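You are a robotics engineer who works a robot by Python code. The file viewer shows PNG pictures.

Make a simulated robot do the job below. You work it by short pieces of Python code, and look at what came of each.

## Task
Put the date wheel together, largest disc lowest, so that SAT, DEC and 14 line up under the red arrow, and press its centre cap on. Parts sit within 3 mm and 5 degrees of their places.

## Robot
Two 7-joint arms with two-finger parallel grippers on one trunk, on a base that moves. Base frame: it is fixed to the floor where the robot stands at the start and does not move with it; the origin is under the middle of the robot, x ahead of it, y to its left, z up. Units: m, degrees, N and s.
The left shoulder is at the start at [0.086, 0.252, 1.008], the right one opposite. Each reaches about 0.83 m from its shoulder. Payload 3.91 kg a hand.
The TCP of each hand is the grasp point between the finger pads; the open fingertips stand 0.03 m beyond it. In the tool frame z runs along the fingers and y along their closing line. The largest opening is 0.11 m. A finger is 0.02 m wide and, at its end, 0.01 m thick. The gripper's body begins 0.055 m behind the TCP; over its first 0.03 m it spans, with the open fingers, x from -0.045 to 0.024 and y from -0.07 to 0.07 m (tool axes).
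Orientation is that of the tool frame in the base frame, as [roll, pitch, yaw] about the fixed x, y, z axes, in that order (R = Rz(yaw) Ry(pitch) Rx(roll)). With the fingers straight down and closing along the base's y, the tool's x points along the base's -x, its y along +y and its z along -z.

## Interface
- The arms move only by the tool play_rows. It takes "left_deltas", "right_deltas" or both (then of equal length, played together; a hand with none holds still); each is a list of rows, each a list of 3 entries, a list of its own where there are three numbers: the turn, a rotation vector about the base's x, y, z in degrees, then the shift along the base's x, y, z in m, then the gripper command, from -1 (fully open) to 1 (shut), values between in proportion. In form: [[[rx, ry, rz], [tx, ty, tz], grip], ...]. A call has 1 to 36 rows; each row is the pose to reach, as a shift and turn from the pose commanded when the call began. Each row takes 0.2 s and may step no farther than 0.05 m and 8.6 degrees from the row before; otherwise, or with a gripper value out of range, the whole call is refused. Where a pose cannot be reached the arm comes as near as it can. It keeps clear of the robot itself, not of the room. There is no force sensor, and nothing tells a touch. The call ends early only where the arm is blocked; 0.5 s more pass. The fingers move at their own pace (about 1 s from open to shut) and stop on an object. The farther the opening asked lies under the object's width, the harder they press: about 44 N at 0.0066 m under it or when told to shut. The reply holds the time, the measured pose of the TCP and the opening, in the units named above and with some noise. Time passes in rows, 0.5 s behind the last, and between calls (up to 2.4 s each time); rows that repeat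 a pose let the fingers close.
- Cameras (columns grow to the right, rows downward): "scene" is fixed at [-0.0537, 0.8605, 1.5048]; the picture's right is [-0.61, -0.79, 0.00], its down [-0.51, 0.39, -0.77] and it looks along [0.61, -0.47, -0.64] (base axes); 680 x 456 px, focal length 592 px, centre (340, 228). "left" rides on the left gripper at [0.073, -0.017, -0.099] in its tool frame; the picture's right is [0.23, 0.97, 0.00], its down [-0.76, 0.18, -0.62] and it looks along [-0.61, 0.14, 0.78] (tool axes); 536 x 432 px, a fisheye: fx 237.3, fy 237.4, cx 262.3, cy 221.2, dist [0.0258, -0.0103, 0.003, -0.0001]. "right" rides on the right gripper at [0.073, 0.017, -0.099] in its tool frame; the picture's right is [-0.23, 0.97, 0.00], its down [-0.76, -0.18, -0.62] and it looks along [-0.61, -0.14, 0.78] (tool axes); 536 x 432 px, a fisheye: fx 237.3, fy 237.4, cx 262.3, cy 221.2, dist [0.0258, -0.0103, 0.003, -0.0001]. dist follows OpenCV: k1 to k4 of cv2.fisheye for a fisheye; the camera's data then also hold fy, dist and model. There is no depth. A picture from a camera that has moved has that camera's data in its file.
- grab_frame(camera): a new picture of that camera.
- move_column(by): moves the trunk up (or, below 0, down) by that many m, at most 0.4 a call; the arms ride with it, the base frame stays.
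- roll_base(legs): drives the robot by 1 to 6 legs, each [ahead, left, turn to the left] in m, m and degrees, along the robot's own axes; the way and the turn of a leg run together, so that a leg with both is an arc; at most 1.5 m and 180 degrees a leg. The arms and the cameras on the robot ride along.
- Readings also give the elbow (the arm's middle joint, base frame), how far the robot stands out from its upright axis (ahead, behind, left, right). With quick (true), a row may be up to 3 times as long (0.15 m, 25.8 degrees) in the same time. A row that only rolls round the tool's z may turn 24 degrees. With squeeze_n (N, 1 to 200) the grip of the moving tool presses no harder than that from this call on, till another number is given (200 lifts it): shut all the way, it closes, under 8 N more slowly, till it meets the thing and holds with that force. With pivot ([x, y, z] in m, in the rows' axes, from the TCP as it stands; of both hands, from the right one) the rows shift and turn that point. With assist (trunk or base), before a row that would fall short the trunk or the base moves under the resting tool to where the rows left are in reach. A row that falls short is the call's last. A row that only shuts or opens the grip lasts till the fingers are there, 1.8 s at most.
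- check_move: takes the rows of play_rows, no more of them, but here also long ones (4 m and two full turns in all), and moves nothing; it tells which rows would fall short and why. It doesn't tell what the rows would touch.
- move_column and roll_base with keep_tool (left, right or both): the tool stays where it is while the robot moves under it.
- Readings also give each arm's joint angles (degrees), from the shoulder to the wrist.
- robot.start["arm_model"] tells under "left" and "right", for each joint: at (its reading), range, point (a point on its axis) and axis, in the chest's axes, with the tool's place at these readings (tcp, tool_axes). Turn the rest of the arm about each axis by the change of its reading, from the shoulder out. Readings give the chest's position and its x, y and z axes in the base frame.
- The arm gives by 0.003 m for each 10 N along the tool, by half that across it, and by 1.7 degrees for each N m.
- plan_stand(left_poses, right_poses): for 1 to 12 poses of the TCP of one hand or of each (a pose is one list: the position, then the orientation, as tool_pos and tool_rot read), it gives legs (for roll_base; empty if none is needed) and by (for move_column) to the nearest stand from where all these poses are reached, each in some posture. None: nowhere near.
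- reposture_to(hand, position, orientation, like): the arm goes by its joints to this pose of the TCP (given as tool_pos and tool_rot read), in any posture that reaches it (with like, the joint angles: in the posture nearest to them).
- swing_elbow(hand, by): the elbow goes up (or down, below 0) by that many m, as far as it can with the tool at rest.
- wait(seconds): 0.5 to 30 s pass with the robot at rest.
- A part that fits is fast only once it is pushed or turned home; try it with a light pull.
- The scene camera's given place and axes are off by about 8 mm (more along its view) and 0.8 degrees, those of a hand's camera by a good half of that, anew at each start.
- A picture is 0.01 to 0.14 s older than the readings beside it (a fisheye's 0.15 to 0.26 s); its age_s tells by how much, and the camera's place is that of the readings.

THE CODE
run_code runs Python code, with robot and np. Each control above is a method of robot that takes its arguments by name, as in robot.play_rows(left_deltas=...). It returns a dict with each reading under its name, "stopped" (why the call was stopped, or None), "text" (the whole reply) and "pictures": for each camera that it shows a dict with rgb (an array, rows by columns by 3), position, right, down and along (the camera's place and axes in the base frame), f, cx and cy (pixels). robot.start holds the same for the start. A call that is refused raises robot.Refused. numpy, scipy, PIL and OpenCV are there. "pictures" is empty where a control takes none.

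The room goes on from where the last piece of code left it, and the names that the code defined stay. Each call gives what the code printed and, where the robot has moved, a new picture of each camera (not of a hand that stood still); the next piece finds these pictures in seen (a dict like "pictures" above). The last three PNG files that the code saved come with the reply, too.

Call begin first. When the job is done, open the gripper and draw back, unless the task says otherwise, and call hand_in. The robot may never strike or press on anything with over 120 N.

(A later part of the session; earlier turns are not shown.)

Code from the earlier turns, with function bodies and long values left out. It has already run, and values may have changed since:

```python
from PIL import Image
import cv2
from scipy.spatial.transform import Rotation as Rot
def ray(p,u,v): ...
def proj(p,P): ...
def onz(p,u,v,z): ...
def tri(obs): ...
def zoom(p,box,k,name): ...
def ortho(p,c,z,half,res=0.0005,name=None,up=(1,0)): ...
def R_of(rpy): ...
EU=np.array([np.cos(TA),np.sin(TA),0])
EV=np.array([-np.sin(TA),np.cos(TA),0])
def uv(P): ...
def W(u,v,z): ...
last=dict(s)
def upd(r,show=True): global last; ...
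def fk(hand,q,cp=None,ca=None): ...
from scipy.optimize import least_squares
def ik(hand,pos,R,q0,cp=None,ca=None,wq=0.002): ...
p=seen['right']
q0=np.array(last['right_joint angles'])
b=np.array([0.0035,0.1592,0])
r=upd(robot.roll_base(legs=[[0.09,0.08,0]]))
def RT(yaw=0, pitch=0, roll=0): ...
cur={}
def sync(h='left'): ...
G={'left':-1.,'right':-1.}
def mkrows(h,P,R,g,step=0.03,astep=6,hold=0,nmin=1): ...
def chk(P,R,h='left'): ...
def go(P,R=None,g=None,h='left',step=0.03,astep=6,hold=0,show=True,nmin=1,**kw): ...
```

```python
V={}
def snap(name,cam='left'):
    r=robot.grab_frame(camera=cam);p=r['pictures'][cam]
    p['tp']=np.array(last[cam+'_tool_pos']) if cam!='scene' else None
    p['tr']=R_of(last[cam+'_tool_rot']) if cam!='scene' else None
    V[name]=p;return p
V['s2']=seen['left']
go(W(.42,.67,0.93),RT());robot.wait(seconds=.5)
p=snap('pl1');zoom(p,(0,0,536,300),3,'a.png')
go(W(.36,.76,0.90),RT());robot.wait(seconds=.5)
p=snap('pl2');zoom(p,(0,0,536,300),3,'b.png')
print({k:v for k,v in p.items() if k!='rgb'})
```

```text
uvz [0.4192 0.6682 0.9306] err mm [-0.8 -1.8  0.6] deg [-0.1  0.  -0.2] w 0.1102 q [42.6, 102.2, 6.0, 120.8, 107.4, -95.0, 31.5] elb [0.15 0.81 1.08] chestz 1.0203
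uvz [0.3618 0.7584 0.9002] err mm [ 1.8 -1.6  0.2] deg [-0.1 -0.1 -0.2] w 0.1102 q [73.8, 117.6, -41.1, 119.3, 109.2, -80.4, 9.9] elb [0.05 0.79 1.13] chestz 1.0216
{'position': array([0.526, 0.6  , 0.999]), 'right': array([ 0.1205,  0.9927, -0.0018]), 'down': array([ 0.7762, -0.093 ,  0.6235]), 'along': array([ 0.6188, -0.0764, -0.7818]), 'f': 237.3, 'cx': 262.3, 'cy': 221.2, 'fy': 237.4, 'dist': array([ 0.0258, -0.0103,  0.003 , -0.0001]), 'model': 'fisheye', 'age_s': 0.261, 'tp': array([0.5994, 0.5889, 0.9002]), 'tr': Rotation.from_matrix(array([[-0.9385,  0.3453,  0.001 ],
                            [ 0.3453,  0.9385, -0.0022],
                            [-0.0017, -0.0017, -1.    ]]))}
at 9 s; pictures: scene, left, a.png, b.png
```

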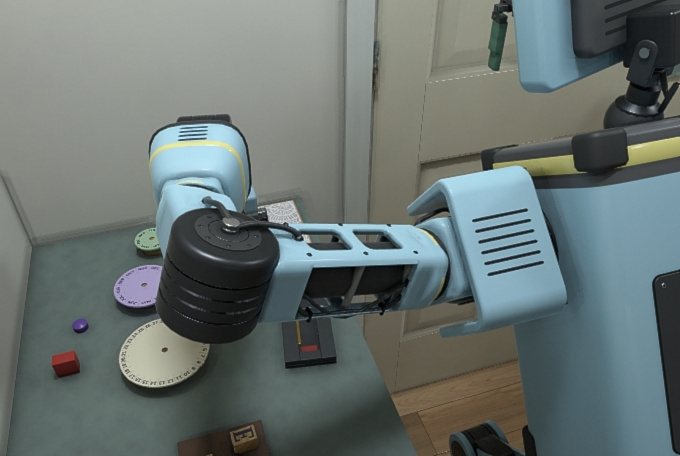

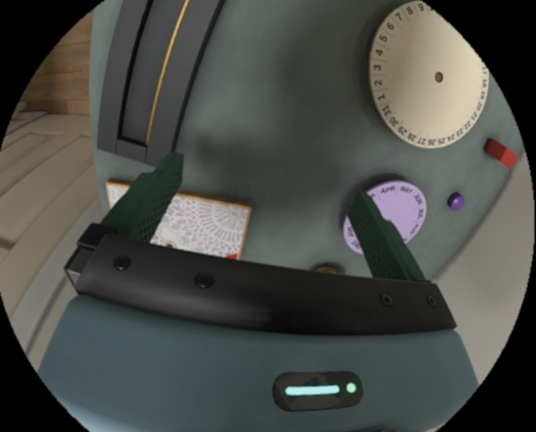

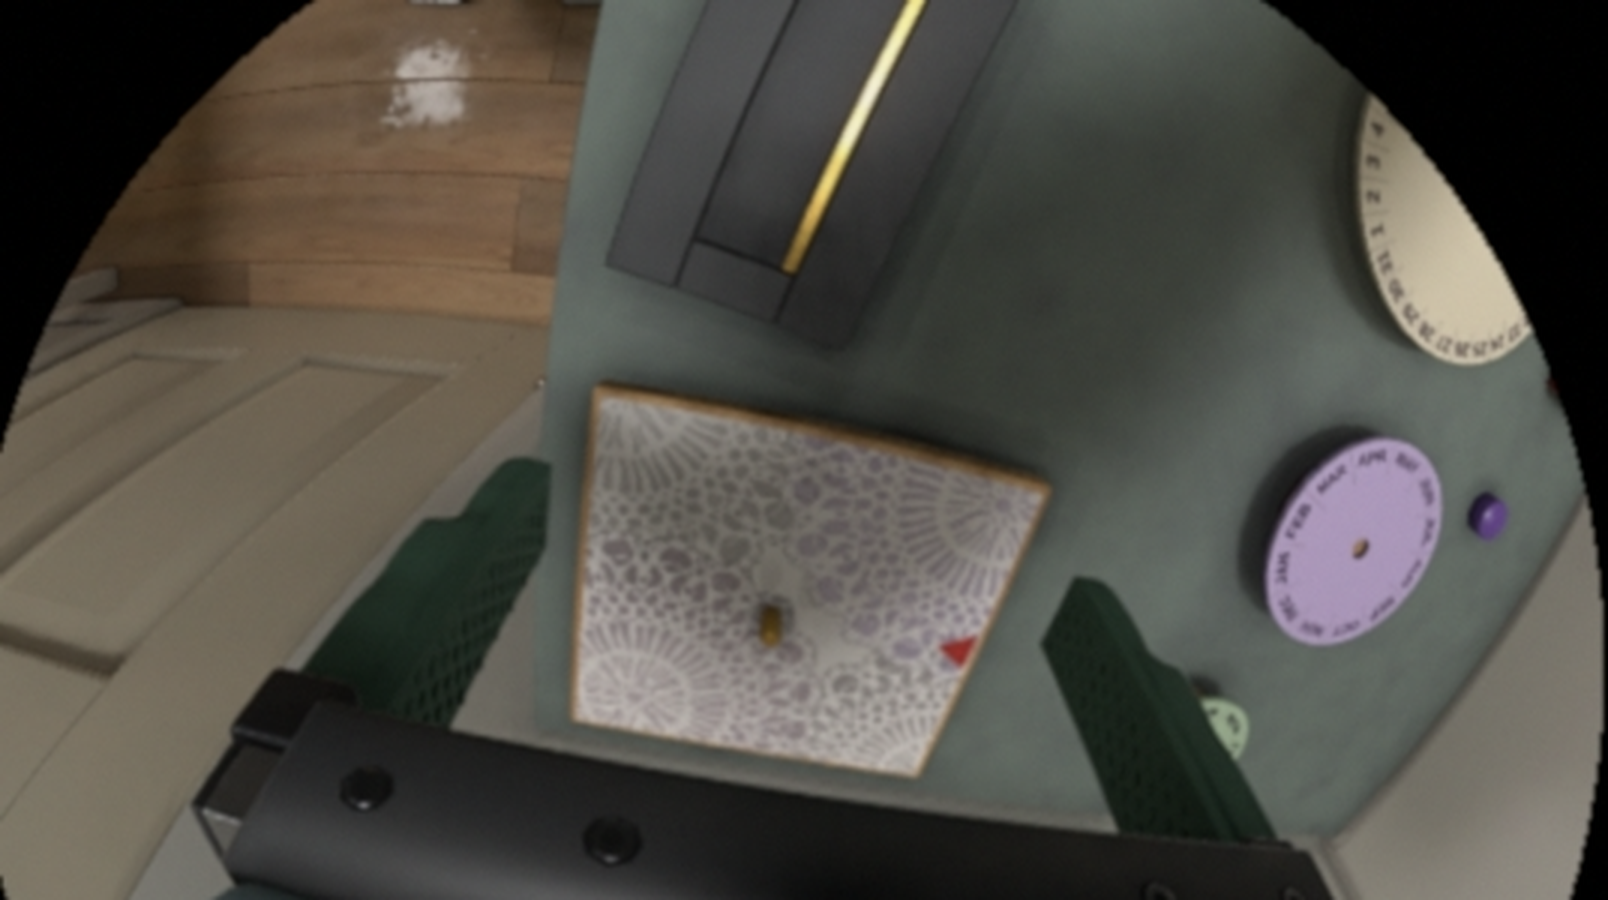

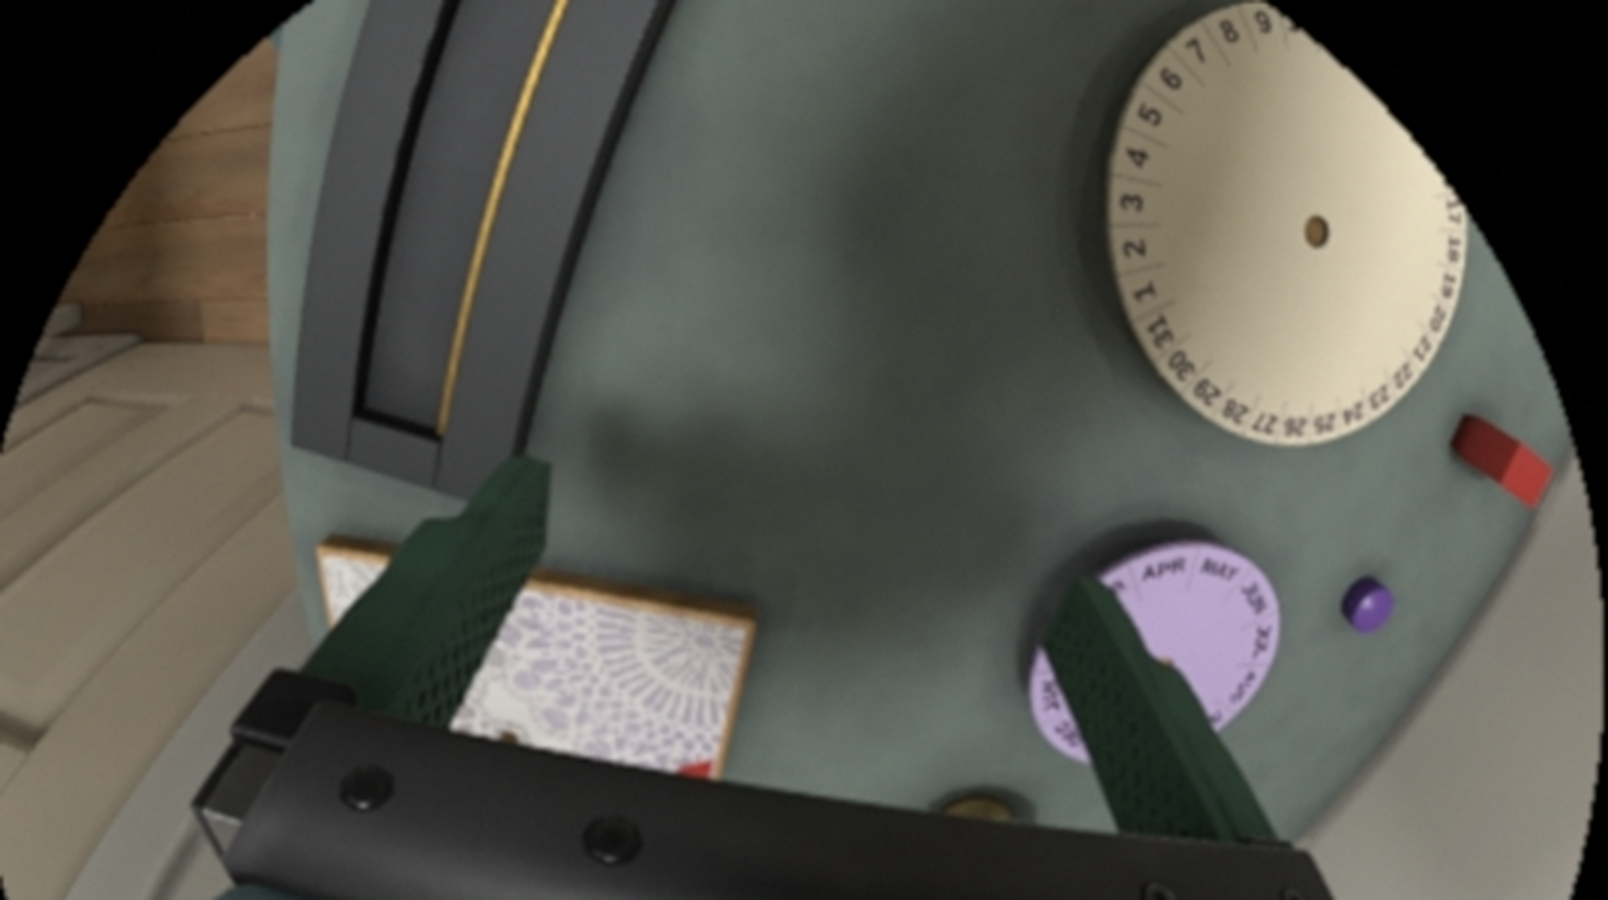

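```python
def snap(name,cam='left',w=0.6):
    r0=robot.wait(seconds=w);upd(r0,False)
    r=robot.grab_frame(camera=cam);p=r['pictures'][cam]
    if cam!='scene':
        src=r if cam+'_tool_pos' in r else r0
        p['tp']=np.array(src[cam+'_tool_pos']);p['tr']=R_of(src[cam+'_tool_rot'])
    V[name]=p;return p
def sheet(names,fn,k=1,cols=3,h=300):
    ims=[cv2.resize(V[n]['rgb'][:h],None,fx=k,fy=k,interpolation=cv2.INTER_CUBIC) for n in names]
    while len(ims)%cols: ims.append(ims[0]*0)
    Image.fromarray(np.vstack([np.hstack(ims[i:i+cols]) for i in range(0,len(ims),cols)])).save(fn)
print(robot.grab_frame(camera='left').keys())
for n,P,R in [('c1',W(.46,.67,.89),RT()),('c2',W(.45,.70,.90),RT(-45)),('c3',W(.44,.73,.90),RT(-85)),('c4',W(.42,.86,.90),RT(-85)),('c5',W(.42,.86,.90),RT(0)),('c6',W(.44,.80,.90),RT(50)),('c7',W(.44,.68,.90),RT(60))]:
    t=robot.check_move(left_deltas=mkrows('left',P,R,-1,.05,8))['text']
    if 'every row' not in t: print(n,t);continue
    go(P,R);snap(n)
    print(uv(V[n]['tp'])-uv(P))
sheet([n for n in V if n[0]=='c'],'a.png')
```

```text
dict_keys(['stopped', 'text', 'taken', 'pictures'])
uvz [0.4615 0.668  0.89  ] err mm [ 1.5 -2.   0. ] deg [ 0.  -0.  -0.2] w 0.1102 q [76.8, 73.4, -19.9, 115.2, 88.0, -115.7, 33.5] elb [0.22 0.8  0.95] chestz 1.0205
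[ 0.0013 -0.0017 -0.0001]
uvz [0.4505 0.6987 0.9003] err mm [ 0.5 -1.3  0.3] deg [ 0.   0.1 -0.3] w 0.1102 q [80.2, 83.2, -26.4, 113.4, 93.1, -109.0, -17.0] elb [0.18 0.81 0.99] chestz 1.0192
[ 0.0005 -0.0014  0.0003]
uvz [0.4415 0.7284 0.9   ] err mm [ 1.5 -1.6  0. ] deg [ 0.1  0.2 -0.2] w 0.1102 q [76.2, 89.8, -26.1, 111.0, 95.4, -104.0, -63.3] elb [0.16 0.81 1.01] chestz 1.0192
[ 0.0015 -0.0017 -0.0001]
uvz [0.4214 0.8573 0.9006] err mm [ 1.4 -2.7  0.6] deg [-0.   0.2 -0.1] w 0.1102 q [73.8, 99.8, -32.2, 91.5, 98.1, -96.4, -88.6] elb [0.12 0.81 1.05] chestz 1.0162
[ 0.0014 -0.003   0.0006]
uvz [0.4218 0.8577 0.9006] err mm [ 1.8 -2.3  0.6] deg [-0.1  0.1  0.3] w 0.1102 q [72.9, 99.9, -32.3, 91.5, 98.1, -95.5, -3.2] elb [0.12 0.81 1.06] chestz 1.0209
[ 0.0017 -0.0023  0.0006]
uvz [0.44   0.7998 0.9017] err mm [-0.  -0.2  1.7] deg [0.4 0.  0.2] w 0.1102 q [70.6, 94.6, -24.7, 100.0, 95.3, -100.0, 58.6] elb [0.14 0.81 1.04] chestz 1.0209
[ 0.     -0.0001  0.0017]
uvz [0.4427 0.6795 0.9016] err mm [ 2.7 -0.5  1.6] deg [ 0.2 -0.2  0.3] w 0.1102 q [79.8, 82.6, -25.0, 117.3, 94.0, -109.9, 92.7] elb [0.18 0.81 0.98] chestz 1.0152
[ 0.0027 -0.0003  0.0012]
at 27 s; pictures: scene, left, a.png
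```

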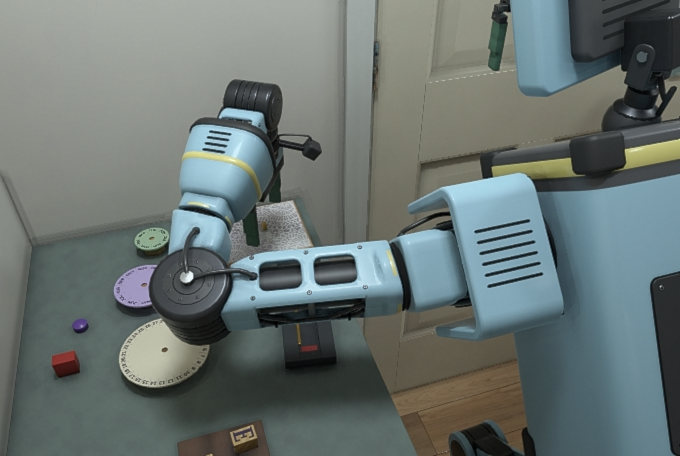

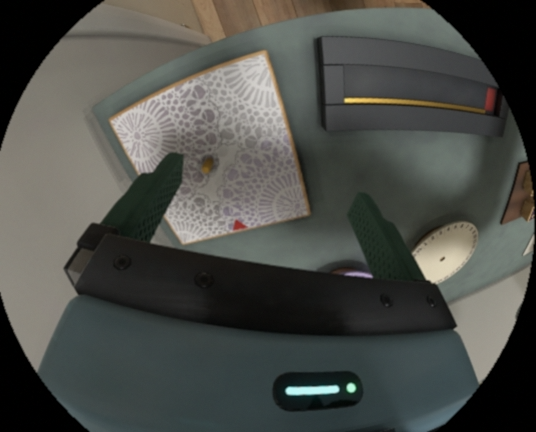

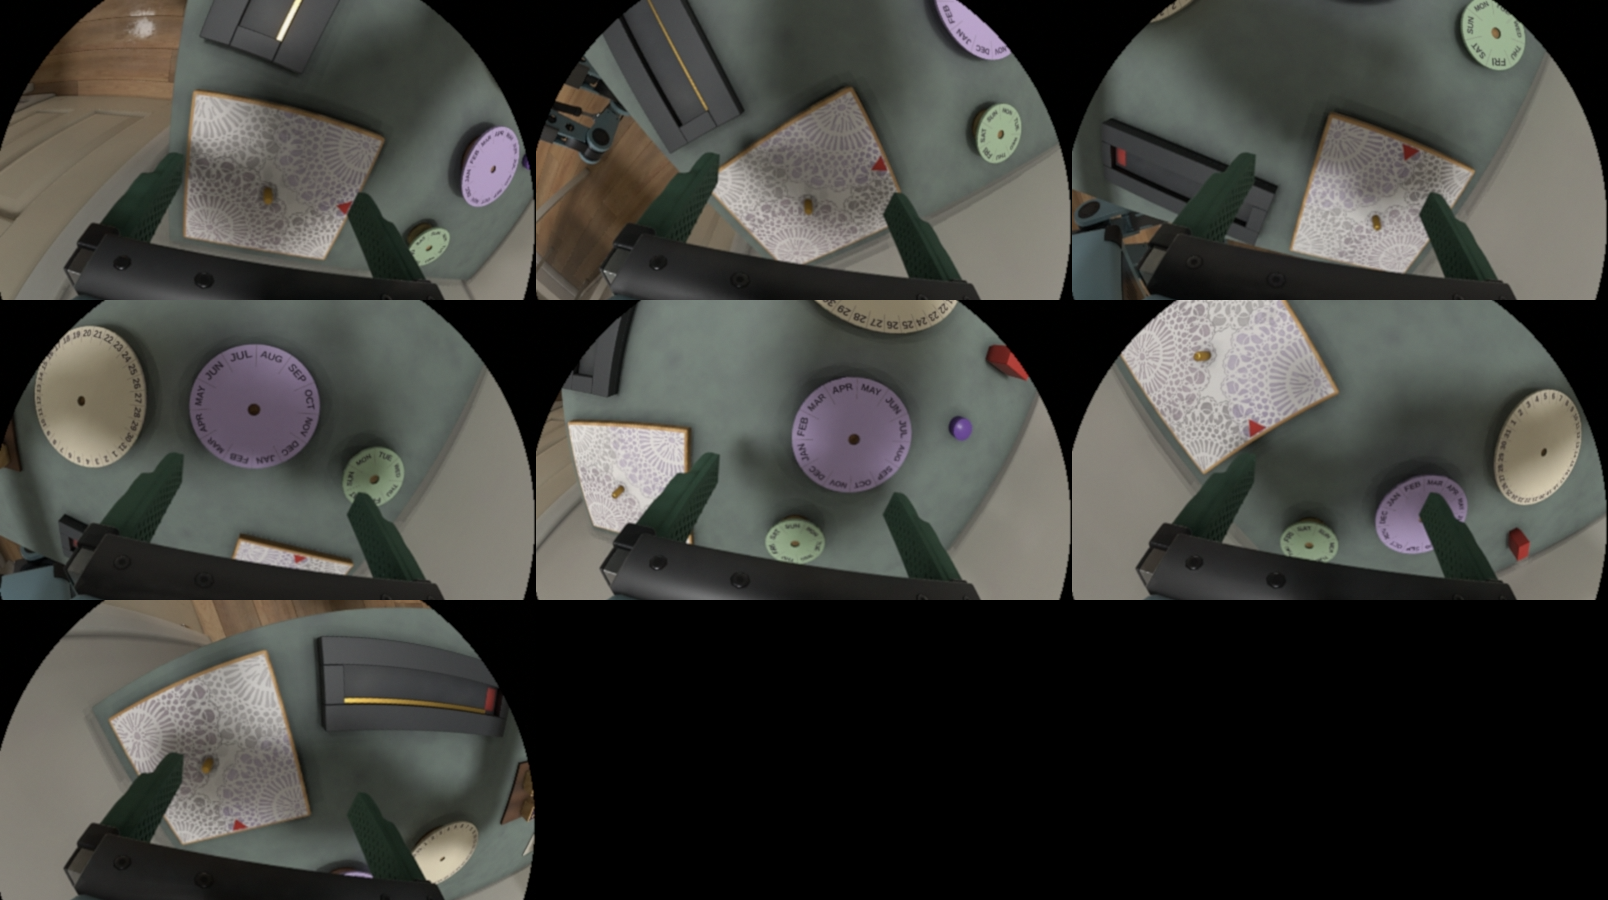

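```python
def tryv(n,P,R,**kw):
    t=robot.check_move(left_deltas=mkrows('left',P,R,G['left'],.05,8))['text']
    if 'every row' not in t: print(n,t);return False
    go(P,R,**kw);snap(n);return True
tryv('d0',W(.40,.78,.92),RT(20))
tryv('d1',W(.29,.86,.92),RT(0))
tryv('d2',W(.26,.87,.92),RT(70))
tryv('d3',W(.36,.97,.90),RT(60))
tryv('d4',W(.42,.80,.87),RT(70))
sheet([n for n in V if n[0]=='d'],'a.png')
```

```text
uvz [0.4006 0.78   0.9212] err mm [0.6 0.  1.2] deg [-0.3 -0.   0.1] w 0.1102 q [77.5, 105.1, -34.4, 108.8, 103.7, -94.6, 30.1] elb [0.1  0.8  1.08] chestz 1.0207
uvz [0.2918 0.8601 0.9213] err mm [1.8 0.1 1.3] deg [0.1 0.1 0.1] w 0.1102 q [88.7, 124.8, -57.0, 107.3, 109.4, -85.9, -12.0] elb [-0.    0.77  1.12] chestz 1.0206
uvz [0.2616 0.8695 0.921 ] err mm [ 1.6 -0.5  1. ] deg [0.1 0.2 0.4] w 0.1102 q [82.3, 132.4, -59.5, 107.9, 115.1, -78.4, 51.2] elb [-0.02  0.75  1.16] chestz 1.0207
uvz [0.3611 0.9685 0.9011] err mm [ 1.1 -1.5  1.1] deg [0.  0.  0.2] w 0.1102 q [68.0, 106.9, -39.2, 73.1, 105.0, -89.2, 33.3] elb [0.1  0.8  1.09] chestz 1.0207
uvz [0.4214 0.7999 0.8714] err mm [ 1.4 -0.1  1.4] deg [0.3 0.  0.2] w 0.1102 q [64.1, 104.5, -31.5, 104.6, 101.6, -85.1, 77.1] elb [0.12 0.81 1.08] chestz 1.0207
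at 39 s; pictures: scene, left, a.png
```

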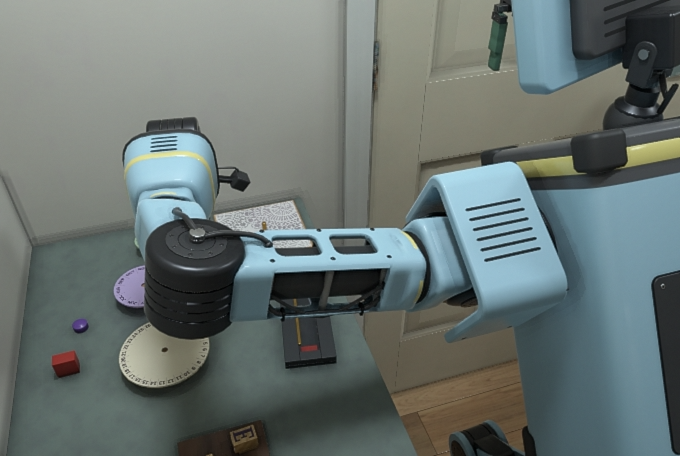

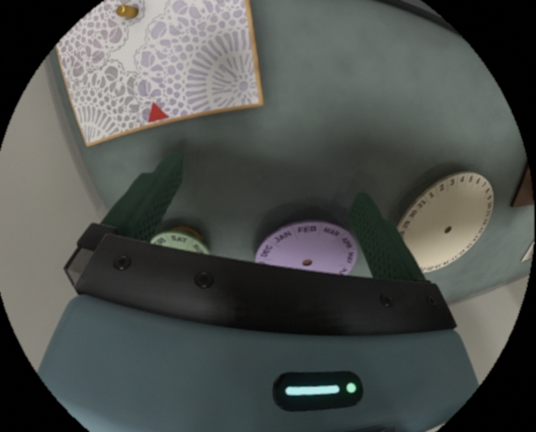

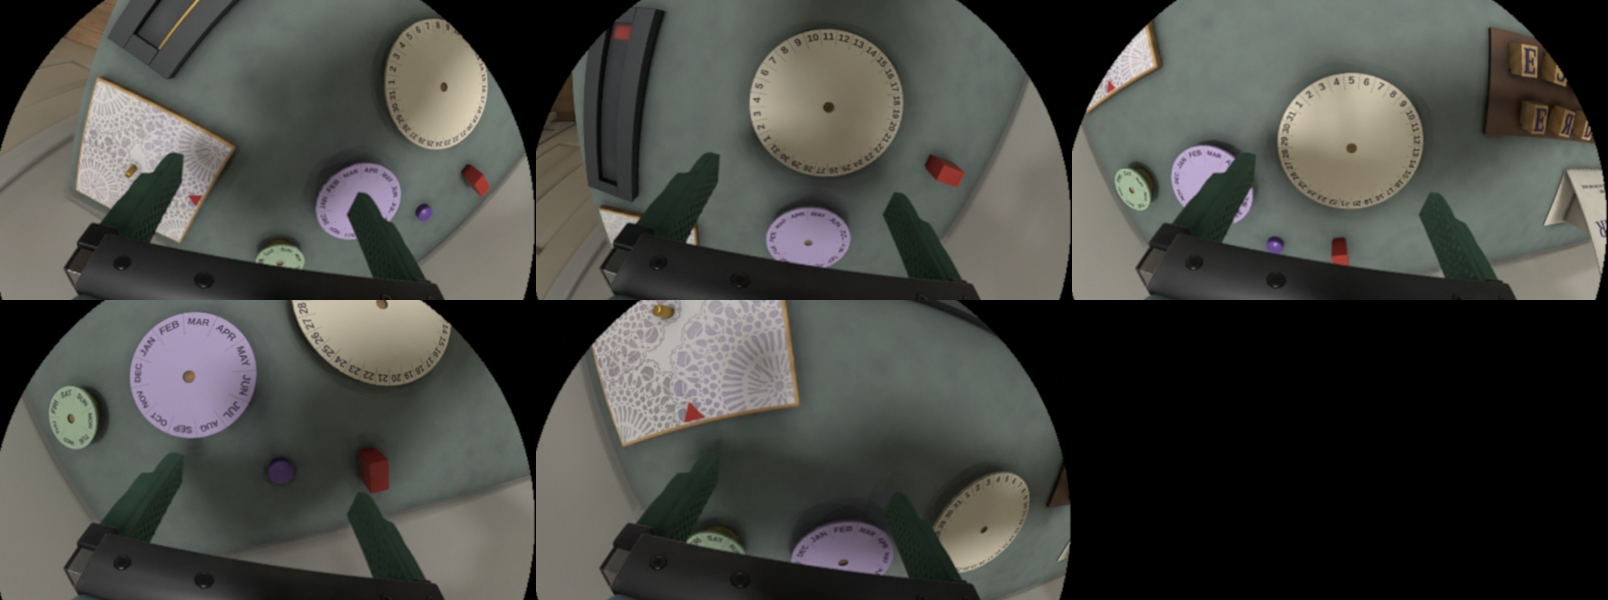

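```python
mask=np.zeros((432,536),np.uint8);cv2.circle(mask,(264,218),258,255,-1)
cv2.fillPoly(mask,[np.array([(0,432),(0,330),(58,262),(84,218),(98,216),(134,168),(150,165),(165,147),(190,148),(190,186),(160,240),(260,259),(364,270),(340,214),(354,186),(374,188),(396,218),(434,275),(446,280),(470,340),(536,432)])],0)
names=[n for n in V if n[0] in 'cd' or n.startswith('pl')]
X=np.zeros(6)
def cal(p,X_=None):
    x=X if X_ is None else X_
    Rc=np.array([p['right'],p['down'],p['along']]).T
    u_,_,vt=np.linalg.svd(Rc);Rc=u_@vt
    R2=Rc@Rot.from_rotvec(x[3:6]).as_matrix()
    q=dict(p);q['position']=np.array(p['position'])+Rc@x[:3];q['right'],q['down'],q['along']=R2.T
    return q
def patch(p,P,half,res):
    n=int(round(2*half/res));a=(np.arange(n)-n/2+.5)*res
    U,Vv=np.meshgrid(a,a)
    Q=P+U[...,None]*(-EV)+Vv[...,None]*(-EU)
    w=proj(p,Q).astype(np.float32)
    g=cv2.remap(p['rgb'],w[...,0],w[...,1],cv2.INTER_CUBIC)
    m=cv2.remap(mask,w[...,0],w[...,1],cv2.INTER_NEAREST,borderValue=0)
    return g,m
def gray(g):
    g=g.astype(np.float32).mean(-1);return g/(cv2.GaussianBlur(g,(0,0),12)+1)
def match(P,ref,half=0.011,srch=0.010,res=0.0004,thr=0.7):
    t,m=patch(cal(V[ref]),P,half,res)
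    if m.min()==0:return {}
    t=cv2.GaussianBlur(gray(t),(0,0),1.0);out={ref:proj(cal(V[ref]),P)}
    for n in names:
        if n==ref:continue
        p=cal(V[n]);g,m=patch(p,P,half+srch,res)
        k=int(srch/res)
        if m[k:-k,k:-k].min()==0:continue
        c=cv2.matchTemplate(cv2.GaussianBlur(gray(g),(0,0),.7),t,cv2.TM_CCOEFF_NORMED)
        i,j=np.unravel_index(c.argmax(),c.shape)
        if c[i,j]<thr or min(i,j)==0 or i==c.shape[0]-1 or j==c.shape[1]-1:continue
        di=.5*(c[i-1,j]-c[i+1,j])/(c[i-1,j]-2*c[i,j]+c[i+1,j]);dj=.5*(c[i,j-1]-c[i,j+1])/(c[i,j-1]-2*c[i,j]+c[i,j+1])
        Q=P-EV*(j+dj-(c.shape[1]-1)/2)*res-EU*(i+di-(c.shape[0]-1)/2)*res
        out[n]=proj(p,Q)
    return out
# rough centres
print(tri([(V['c4'],254,109.5),(V['c5'],318,139),(V['d3'],189,76.5),(V['c1'],493,170)]))
print(tri([(V['c4'],81,101),(V['d1'],292.5,107),(V['d2'],279.5,148),(V['d0'],444,87)]))
print(tri([(V['c4'],374,179),(V['c5'],259,244),(V['d3'],71,119),(V['c2'],465,134),(V['c3'],424,33)]))
print(tri([(V['c1'],383,137.5),(V['c2'],314,88),(V['c3'],259,115),(V['c7'],310,214),(V['d4'],262,104)]))
```

```text
(array([0.6781, 0.7056, 0.8289]), [array([-9.4, -2.7]), array([-3. ,  1.1]), array([-5. ,  5.9]), array([-1.1, -0. ])])
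(array([0.5327, 0.7366, 0.8235]), [array([-5.5, -2.6]), array([-3.1, -3.3]), array([-3.4,  2.6]), array([-4.3,  0.6])])
(array([0.7821, 0.6475, 0.8271]), [array([-3.6, -2.5]), array([-2.7,  1.1]), array([-3.1,  5.5]), array([-1.5,  1.1]), array([-3.1, -3.2])])
(array([0.6544, 0.5691, 0.8121]), [array([-2.9,  0.6]), array([-4.6, -2.3]), array([-10.4,  -1.4]), array([-5.,  3.]), array([-5.4,  6.5])])
at 39 s; pictures: none, as the robot has not moved
```

```python
hand=[[('c4',254,109.5),('c5',318,139),('d3',189,76.5),('c1',493,170)],[('c4',81,101),('d1',292.5,107),('d2',279.5,148),('d0',444,87)],[('c4',374,179),('c5',259,244),('d3',71,119),('c2',465,134),('c3',424,33)],[('c1',383,137.5),('c2',314,88),('c3',259,115),('c7',310,214),('d4',262,104)]]
tracks=[{n:np.array([a,b]) for n,a,b in t} for t in hand]
def trit(t,x):
    return tri([(cal(V[n],x),*t[n]) for n in t])[0]
def BA(tracks,x0):
    def f(x):
        C={n:cal(V[n],x) for n in names};out=[]
        for t in tracks:
            P=tri([(C[n],*t[n]) for n in t])[0]
            out+= [proj(C[n],P)-t[n] for n in t]
        return np.r_[np.concatenate(out),x[:3]/0.005*.3,x[3:]/0.01*.3]
    r=least_squares(f,x0,loss='soft_l1',f_scale=.5,x_scale=[.001]*3+[.003]*3,max_nfev=15)
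    print('rms',np.sqrt(np.mean(r.fun[:-6]**2)),'med',np.median(abs(r.fun[:-6])),r.x[:3]*1000,np.degrees(r.x[3:]))
    return r.x
X=BA(tracks,np.zeros(6))
C0=[trit(t,X) for t in tracks];print([uv(c) for c in C0])
tracks=[];kind=[]
zc=C0[3][2];pc=uv(C0[3])
for du in (0.015,0.04,0.11,0.135):
  for dv in (0.015,0.04,0.075,0.11,0.135):
    t=match(W(pc[0]+du,pc[1]-dv,zc),'c1',srch=.005)
    if len(t)>=3:tracks.append(t);kind.append('plate')
for k,c,rad,ref in (('mid',C0[0],.038,'c4'),('big',C0[1],.054,'d1'),('small',C0[2],.018,'c3')):
  for a in range(0,360,45 if k!='small' else 90):
    t=match(c+rad*np.array([np.cos(np.radians(a)),np.sin(np.radians(a)),0]),ref,half=.008,srch=.004)
    if len(t)>=3:tracks.append(t);kind.append(k)
print(len(tracks),sum(map(len,tracks)))
X=BA(tracks,X)
for k in set(kind): 
    zs=np.array([trit(t,X)[2] for t,kk in zip(tracks,kind) if kk==k]);print(k,zs.mean(),zs.std(),len(zs))
for n in names:
    e=[proj(cal(V[n]),trit(t,X))-t[n] for t in tracks if n in t]
    if e:print(n,len(e),np.mean(e,0).round(2),np.std(e,0).round(2))
```

```text
rms 0.5012871256954181 med 0.3262713631941807 [-5.2425  3.2443  1.1978] [ 0.6359 -0.3367  0.1141]
[array([0.3979, 0.8917, 0.8281]), array([0.2521, 0.871 , 0.8283]), array([0.5125, 0.8718, 0.8278]), array([0.4222, 0.756 , 0.8108])]
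33 213
rms 0.5137658019397301 med 0.2991272397052285 [ -5.6047  14.5425 -14.4042] [ 0.2743 -0.2116  0.1182]
plate 0.8326783738844284 0.0010170738284234625 15
mid 0.8474904903920643 0.00010819891386043235 8
small 0.847209953809045 0.00012760271616424346 2
big 0.8478926652287321 0.0004273145727718495 8
pl1 22 [-0.01 -0.17] [0.13 0.19]
pl2 9 [ 0.33 -0.87] [0.21 0.39]
c1 21 [-0.08 -0.96] [0.22 0.2 ]
c2 13 [0.68 0.31] [0.28 0.21]
c3 12 [-0.19  0.68] [0.25 0.24]
c4 14 [0.27 0.25] [0.3  0.19]
c5 18 [-0.09 -0.57] [0.1  0.26]
c6 21 [-0.33  0.64] [0.27 0.3 ]
c7 13 [-0.26  0.28] [0.22 0.13]
d0 18 [-0.22  1.09] [0.21 0.16]
d1 13 [ 0.   -0.44] [0.34 0.39]
d2 13 [-0.07 -0.08] [0.23 0.12]
d3 13 [ 0.05 -0.37] [0.23 0.15]
d4 13 [ 0.19 -0.03] [0.24 0.25]
at 39 s; pictures: none, as the robot has not moved
```

```python
go(W(.40,.78,.93),RT(40))
tryv('t1',W(.47,.74,.92),RT(0,30))
tryv('t2',W(.45,.74,.93),RT(0,-15))
tryv('t3',W(.42,.80,.93),RT(0,0,25))
tryv('t4',W(.40,.82,.88),RT(80,35))
tryv('t5',W(.33,.80,.88),RT(90,35))
sheet([n for n in V if n[0]=='t'],'a.png')
```

```text
uvz [0.4009 0.7783 0.9312] err mm [ 0.9 -1.7  1.2] deg [-0.1 -0.1 -0.1] w 0.1102 q [70.7, 108.3, -28.7, 108.7, 106.6, -92.6, 49.4] elb [0.09 0.8  1.1 ] chestz 1.02
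uvz [0.4718 0.7397 0.9211] err mm [ 1.8 -0.3  1.1] deg [ 0.2 -0.2 -0. ] w 0.1102 q [81.2, 109.4, -41.8, 120.6, 94.4, -59.5, 19.8] elb [0.07 0.8  1.09] chestz 1.02
uvz [0.4521 0.7399 0.931 ] err mm [ 2.1 -0.1  1. ] deg [-0.1  0.1  0.2] w 0.1102 q [159.9, 79.0, -112.1, 96.7, 102.8, -115.4, 19.2] elb [0.21 0.8  1.05] chestz 1.0189
t3 left hand would fall short: row 3, 4 (row 3: joint 1, 6 at its end (1 is at the shoulder); short by 0.01 m and 4.0 degrees; another posture of the arm reaches the last pose; with assist the robot looks for a place from which the rows are in reach)
uvz [0.4013 0.8198 0.8816] err mm [ 1.3 -0.2  1.6] deg [ 0.1 -0.4 -0. ] w 0.1102 q [152.3, 101.4, -109.0, 125.3, 54.7, -106.0, 97.1] elb [0.09 0.81 0.99] chestz 1.0259
uvz [0.3302 0.7985 0.881 ] err mm [ 0.2 -1.5  1. ] deg [ 0.1 -0.   0.1] w 0.1102 q [138.7, 108.6, -94.9, 135.9, 59.2, -112.8, 108.6] elb [0.05 0.81 0.99] chestz 1.0211
at 53 s; pictures: scene, left, a.png
```

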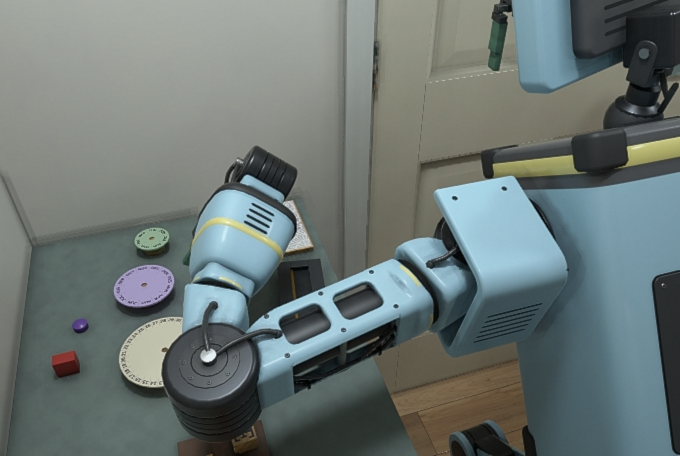

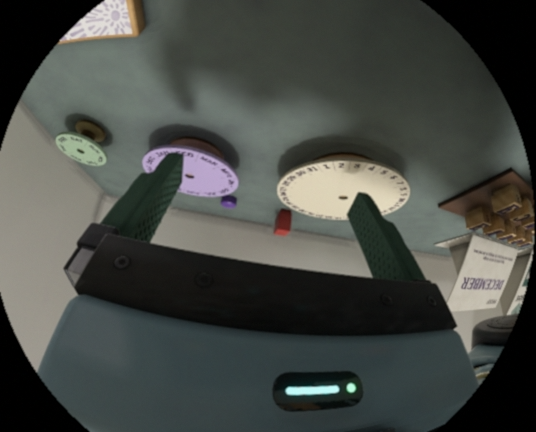

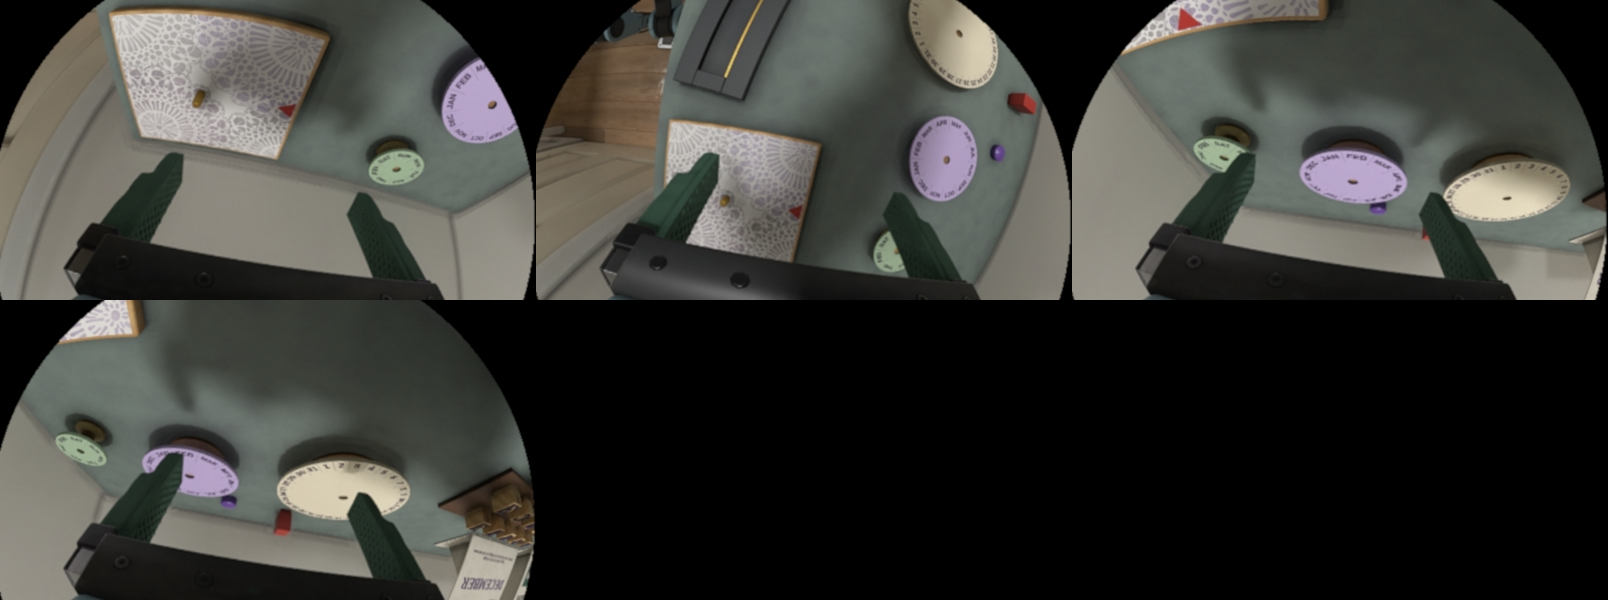

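```python
names=[n for n in V if n[0] in 'cdt' or n.startswith('pl')]
X=np.array([-5.2425e-3,3.2443e-3,1.1978e-3,*np.radians([0.6359,-0.3367,0.1141])])
def build():
    global tracks,kind,C0
    C0=[trit({n:np.array([a,b]) for n,a,b in t},X) for t in hand]
    tracks=[];kind=[]
    zc=C0[3][2];pc=uv(C0[3])
    for du in (0.015,0.04,0.11,0.135):
      for dv in (0.015,0.04,0.075,0.11,0.135):
        t=match(W(pc[0]+du,pc[1]-dv,zc),'c1',srch=.005)
        if len(t)>=3:tracks.append(t);kind.append('plate')
    for k,c,rad,ref in (('mid',C0[0],.038,'c4'),('big',C0[1],.054,'d1'),('small',C0[2],.018,'c2')):
      for a in range(0,360,45 if k!='small' else 90):
        t=match(c+rad*np.array([np.cos(np.radians(a)),np.sin(np.radians(a)),0]),ref,half=.008,srch=.005)
        if len(t)>=3:tracks.append(t);kind.append(k)
build();X=BA(tracks,X)
for k in set(kind): 
    zs=np.array([trit(t,X)[2] for t,kk in zip(tracks,kind) if kk==k]);print(k,zs.mean(),zs.std(),len(zs))
for n in names:
    e=[proj(cal(V[n]),trit(t,X))-t[n] for t in tracks if n in t]
    if e:print(n,len(e),np.mean(e,0).round(2),np.std(e,0).round(2))
print([uv(trit({n:np.array([a,b]) for n,a,b in t},X)) for t in hand])
Image.fromarray(V['t5']['rgb'][90:260,40:440]).rotate(180).resize((1600,680),Image.LANCZOS).save('a.png')
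Image.fromarray(V['t1']['rgb'][50:200,150:450]).rotate(180).resize((1500,750),Image.LANCZOS).save('b.png')
```

```text
rms 0.629448745389518 med 0.39019315279939804 [-5.5325  1.3507  2.6971] [ 0.353  -0.2229  0.2132]
plate 0.8108005011342952 0.000774520283050553 15
mid 0.8257677250574057 0.0002748067306494651 8
small 0.8251937293912697 0.00014681450281010016 4
big 0.8263297956694261 0.0004084047010040332 8
pl1 22 [-0.04 -0.51] [0.13 0.13]
pl2 9 [ 0.37 -1.1 ] [0.24 0.36]
c1 22 [-0.12 -1.45] [0.19 0.17]
c2 15 [0.45 0.02] [0.27 0.21]
c3 12 [-0.46  0.55] [0.24 0.26]
c4 16 [0.01 0.13] [0.31 0.36]
c5 19 [-0.26 -0.66] [0.17 0.32]
c6 21 [-0.41  0.35] [0.21 0.3 ]
c7 13 [-0.13  0.16] [0.31 0.11]
d0 18 [-0.22  1.03] [0.22 0.18]
d1 13 [ 0.02 -0.42] [0.36 0.41]
d2 15 [-0.23  0.06] [0.29 0.13]
d3 15 [-0.18 -0.46] [0.38 0.18]
d4 13 [ 0.27 -0.31] [0.29 0.24]
t1 22 [-0.    0.88] [0.4  0.44]
t2 20 [0.48 1.34] [0.16 0.28]
t4 9 [0.45 0.53] [0.22 0.19]
t5 12 [ 0.3  -0.37] [0.39 0.26]
[array([0.398 , 0.8918, 0.8266]), array([0.2524, 0.8713, 0.8262]), array([0.5128, 0.8719, 0.8257]), array([0.4223, 0.7559, 0.8099])]
at 53 s; pictures: a.png, b.png
```

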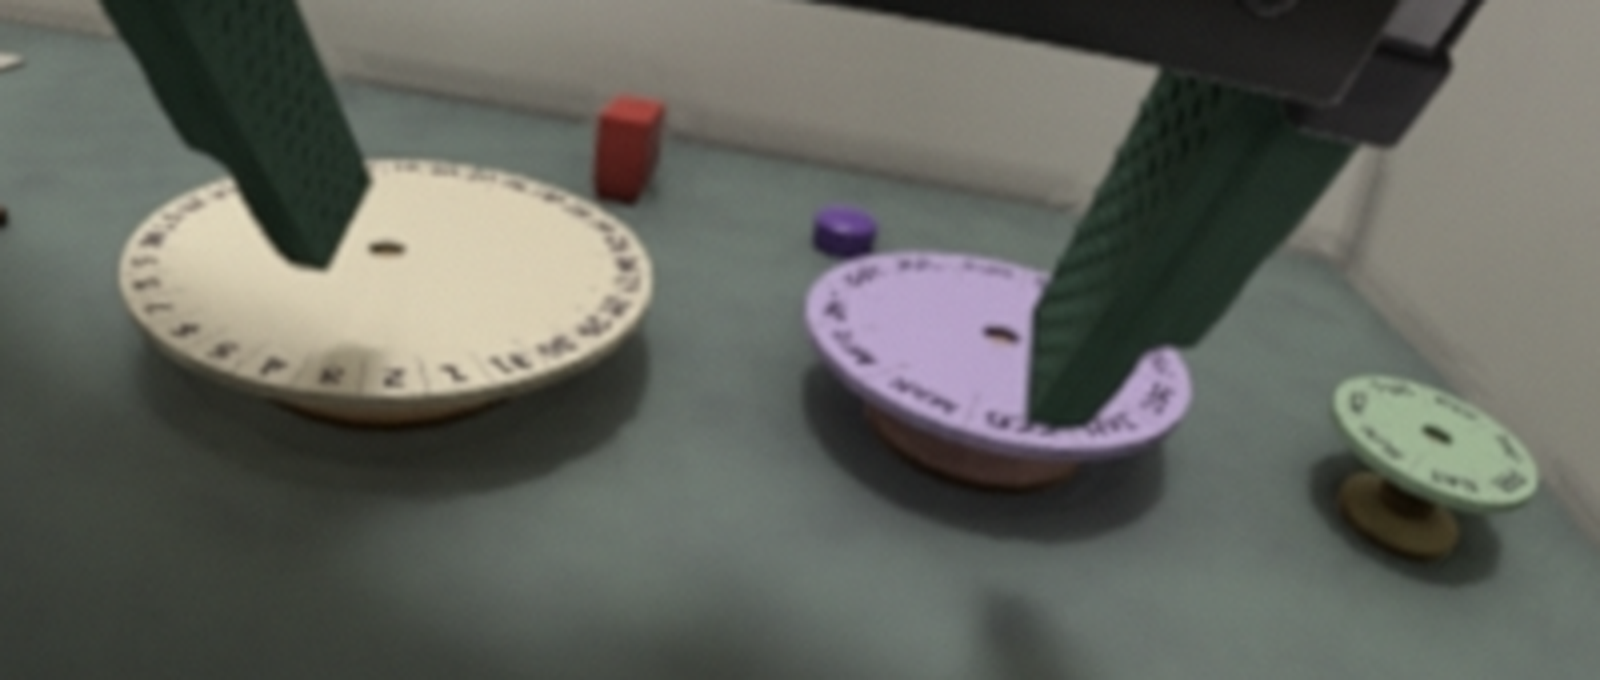

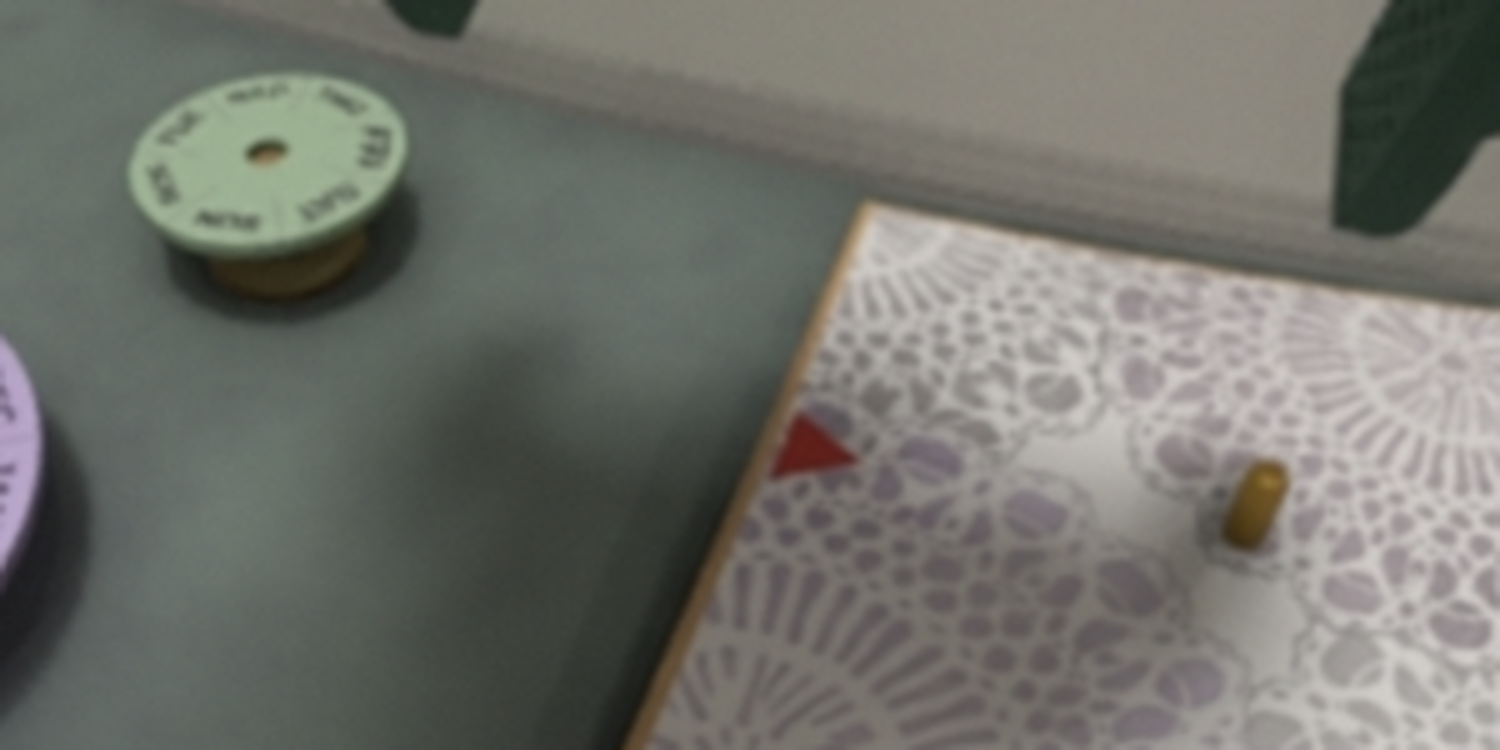

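```python
def top(p,c,half,res,rings=(),spokes=(),sq=None):
    # picture: up=+v, right=+u
    o=ortho(cal(p) if p.get('model')=='fisheye' else p,c,c[2],half,res,up=EV[:2]).copy();n=o.shape[0]
    for r in rings:
        for a in range(0,360,6):
            x=int(round(n/2-.5+r/res*np.cos(np.radians(a))));y=int(round(n/2-.5-r/res*np.sin(np.radians(a))))
            if 0<=x<n-1 and 0<=y<n-1:o[y:y+2,x:x+2]=(255,0,0)
    for a in spokes:
        cv2.line(o,(n//2,n//2),(int(n/2+n*np.cos(np.radians(a))),int(n/2-n*np.sin(np.radians(a)))),(0,255,255),1)
    return o
def fitc(p,c,r,w=0.004,amin=0,amax=360,usemask=True,ret=False,sign=0):
    p=cal(p) if p.get('model')=='fisheye' else p;c=np.array(c,float)
    for it in range(3):
        a=np.radians(np.arange(amin,amax,3));rr=r+np.linspace(-w,w,81)
        D=np.cos(a)[:,None]*EU+np.sin(a)[:,None]*EV
        Q=c+D[:,None,:]*rr[None,:,None];w_=proj(p,Q).astype(np.float32)
        g=cv2.remap(p['rgb'].astype(np.float32),w_[...,0],w_[...,1],cv2.INTER_CUBIC)
        m=cv2.remap(mask,w_[...,0],w_[...,1],cv2.INTER_NEAREST).min(1)>0 if usemask else np.ones(len(a),bool)
        g=cv2.GaussianBlur(g,(9,1),2);gr=np.gradient(g,axis=1)
        d=np.linalg.norm(gr,axis=-1) if sign==0 else sign*gr.sum(-1)
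        k=d[:,3:-3].argmax(1)+3
        pts=(c+D*rr[k][:,None])[m]
        f=lambda x:(np.linalg.norm(pts[:,:2]-x[:2],axis=1)-x[2])*1000
        R_=least_squares(f,[c[0],c[1],r],loss='cauchy',f_scale=.3,x_scale=.001)
        c[:2]=R_.x[:2];r=R_.x[2];w=max(w*.7,0.0012)
    return c,r,np.median(abs(R_.fun)),m.sum()
big=W(.2524,.8713,.8262);mid=W(.398,.8918,.826);small=W(.5128,.8719,.8257)
for nm,c,r,ns in (('big',big,.063,['d1','d2','c4']),('mid',mid,.0475,['c4','c5','d3']),('small',small,.03,['c3','c2','d3'])):
    for n in ns:
        a=fitc(V[n],c,r,.003,sign=-1);b=fitc(V[n],a[0],.0045,.002,sign=1)
        print(nm,n,uv(a[0]),round(a[1],4),round(a[2],2),a[3],'hole',uv(b[0]),round(b[1],4))
pin=W(.4972,.6809,.8108)
Image.fromarray(np.vstack([np.hstack([top(V['d1'],big,.07,.00025),top(V['c4'],mid,.07,.00025),top(V['c3'],small,.035,.000125)]),np.hstack([top(V['c1'],pin,.084,.0003),top(V['c7'],pin,.084,.0003),top(V['d3'],W(.355,.992,.81),.035,.000125)])])).save('a.png')
```

```text
big d1 [0.2532 0.8713 0.8262] 0.0627 0.17 120 hole [0.253  0.8712 0.8262] 0.0043
big d2 [0.2522 0.8711 0.8262] 0.0632 0.22 120 hole [0.2523 0.871  0.8262] 0.0044
big c4 [0.2534 0.8718 0.8262] 0.0631 0.33 86 hole [0.253  0.8717 0.8262] 0.0041
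mid c4 [0.3974 0.8913 0.826 ] 0.0471 0.15 120 hole [0.3974 0.8914 0.826 ] 0.0044
mid c5 [0.3981 0.8917 0.826 ] 0.0471 0.17 120 hole [0.3981 0.8916 0.826 ] 0.0043
mid d3 [0.3975 0.8918 0.826 ] 0.0473 0.15 120 hole [0.3975 0.8917 0.826 ] 0.0046
small c3 [0.5123 0.8717 0.8257] 0.0296 0.18 74 hole [0.5123 0.8716 0.8257] 0.0044
small c2 [0.5121 0.8707 0.8257] 0.0298 0.24 120 hole [0.512  0.8705 0.8257] 0.0043
small d3 [0.5127 0.8719 0.8257] 0.0298 0.24 120 hole [0.5128 0.8718 0.8257] 0.0045
at 53 s; pictures: a.png
```

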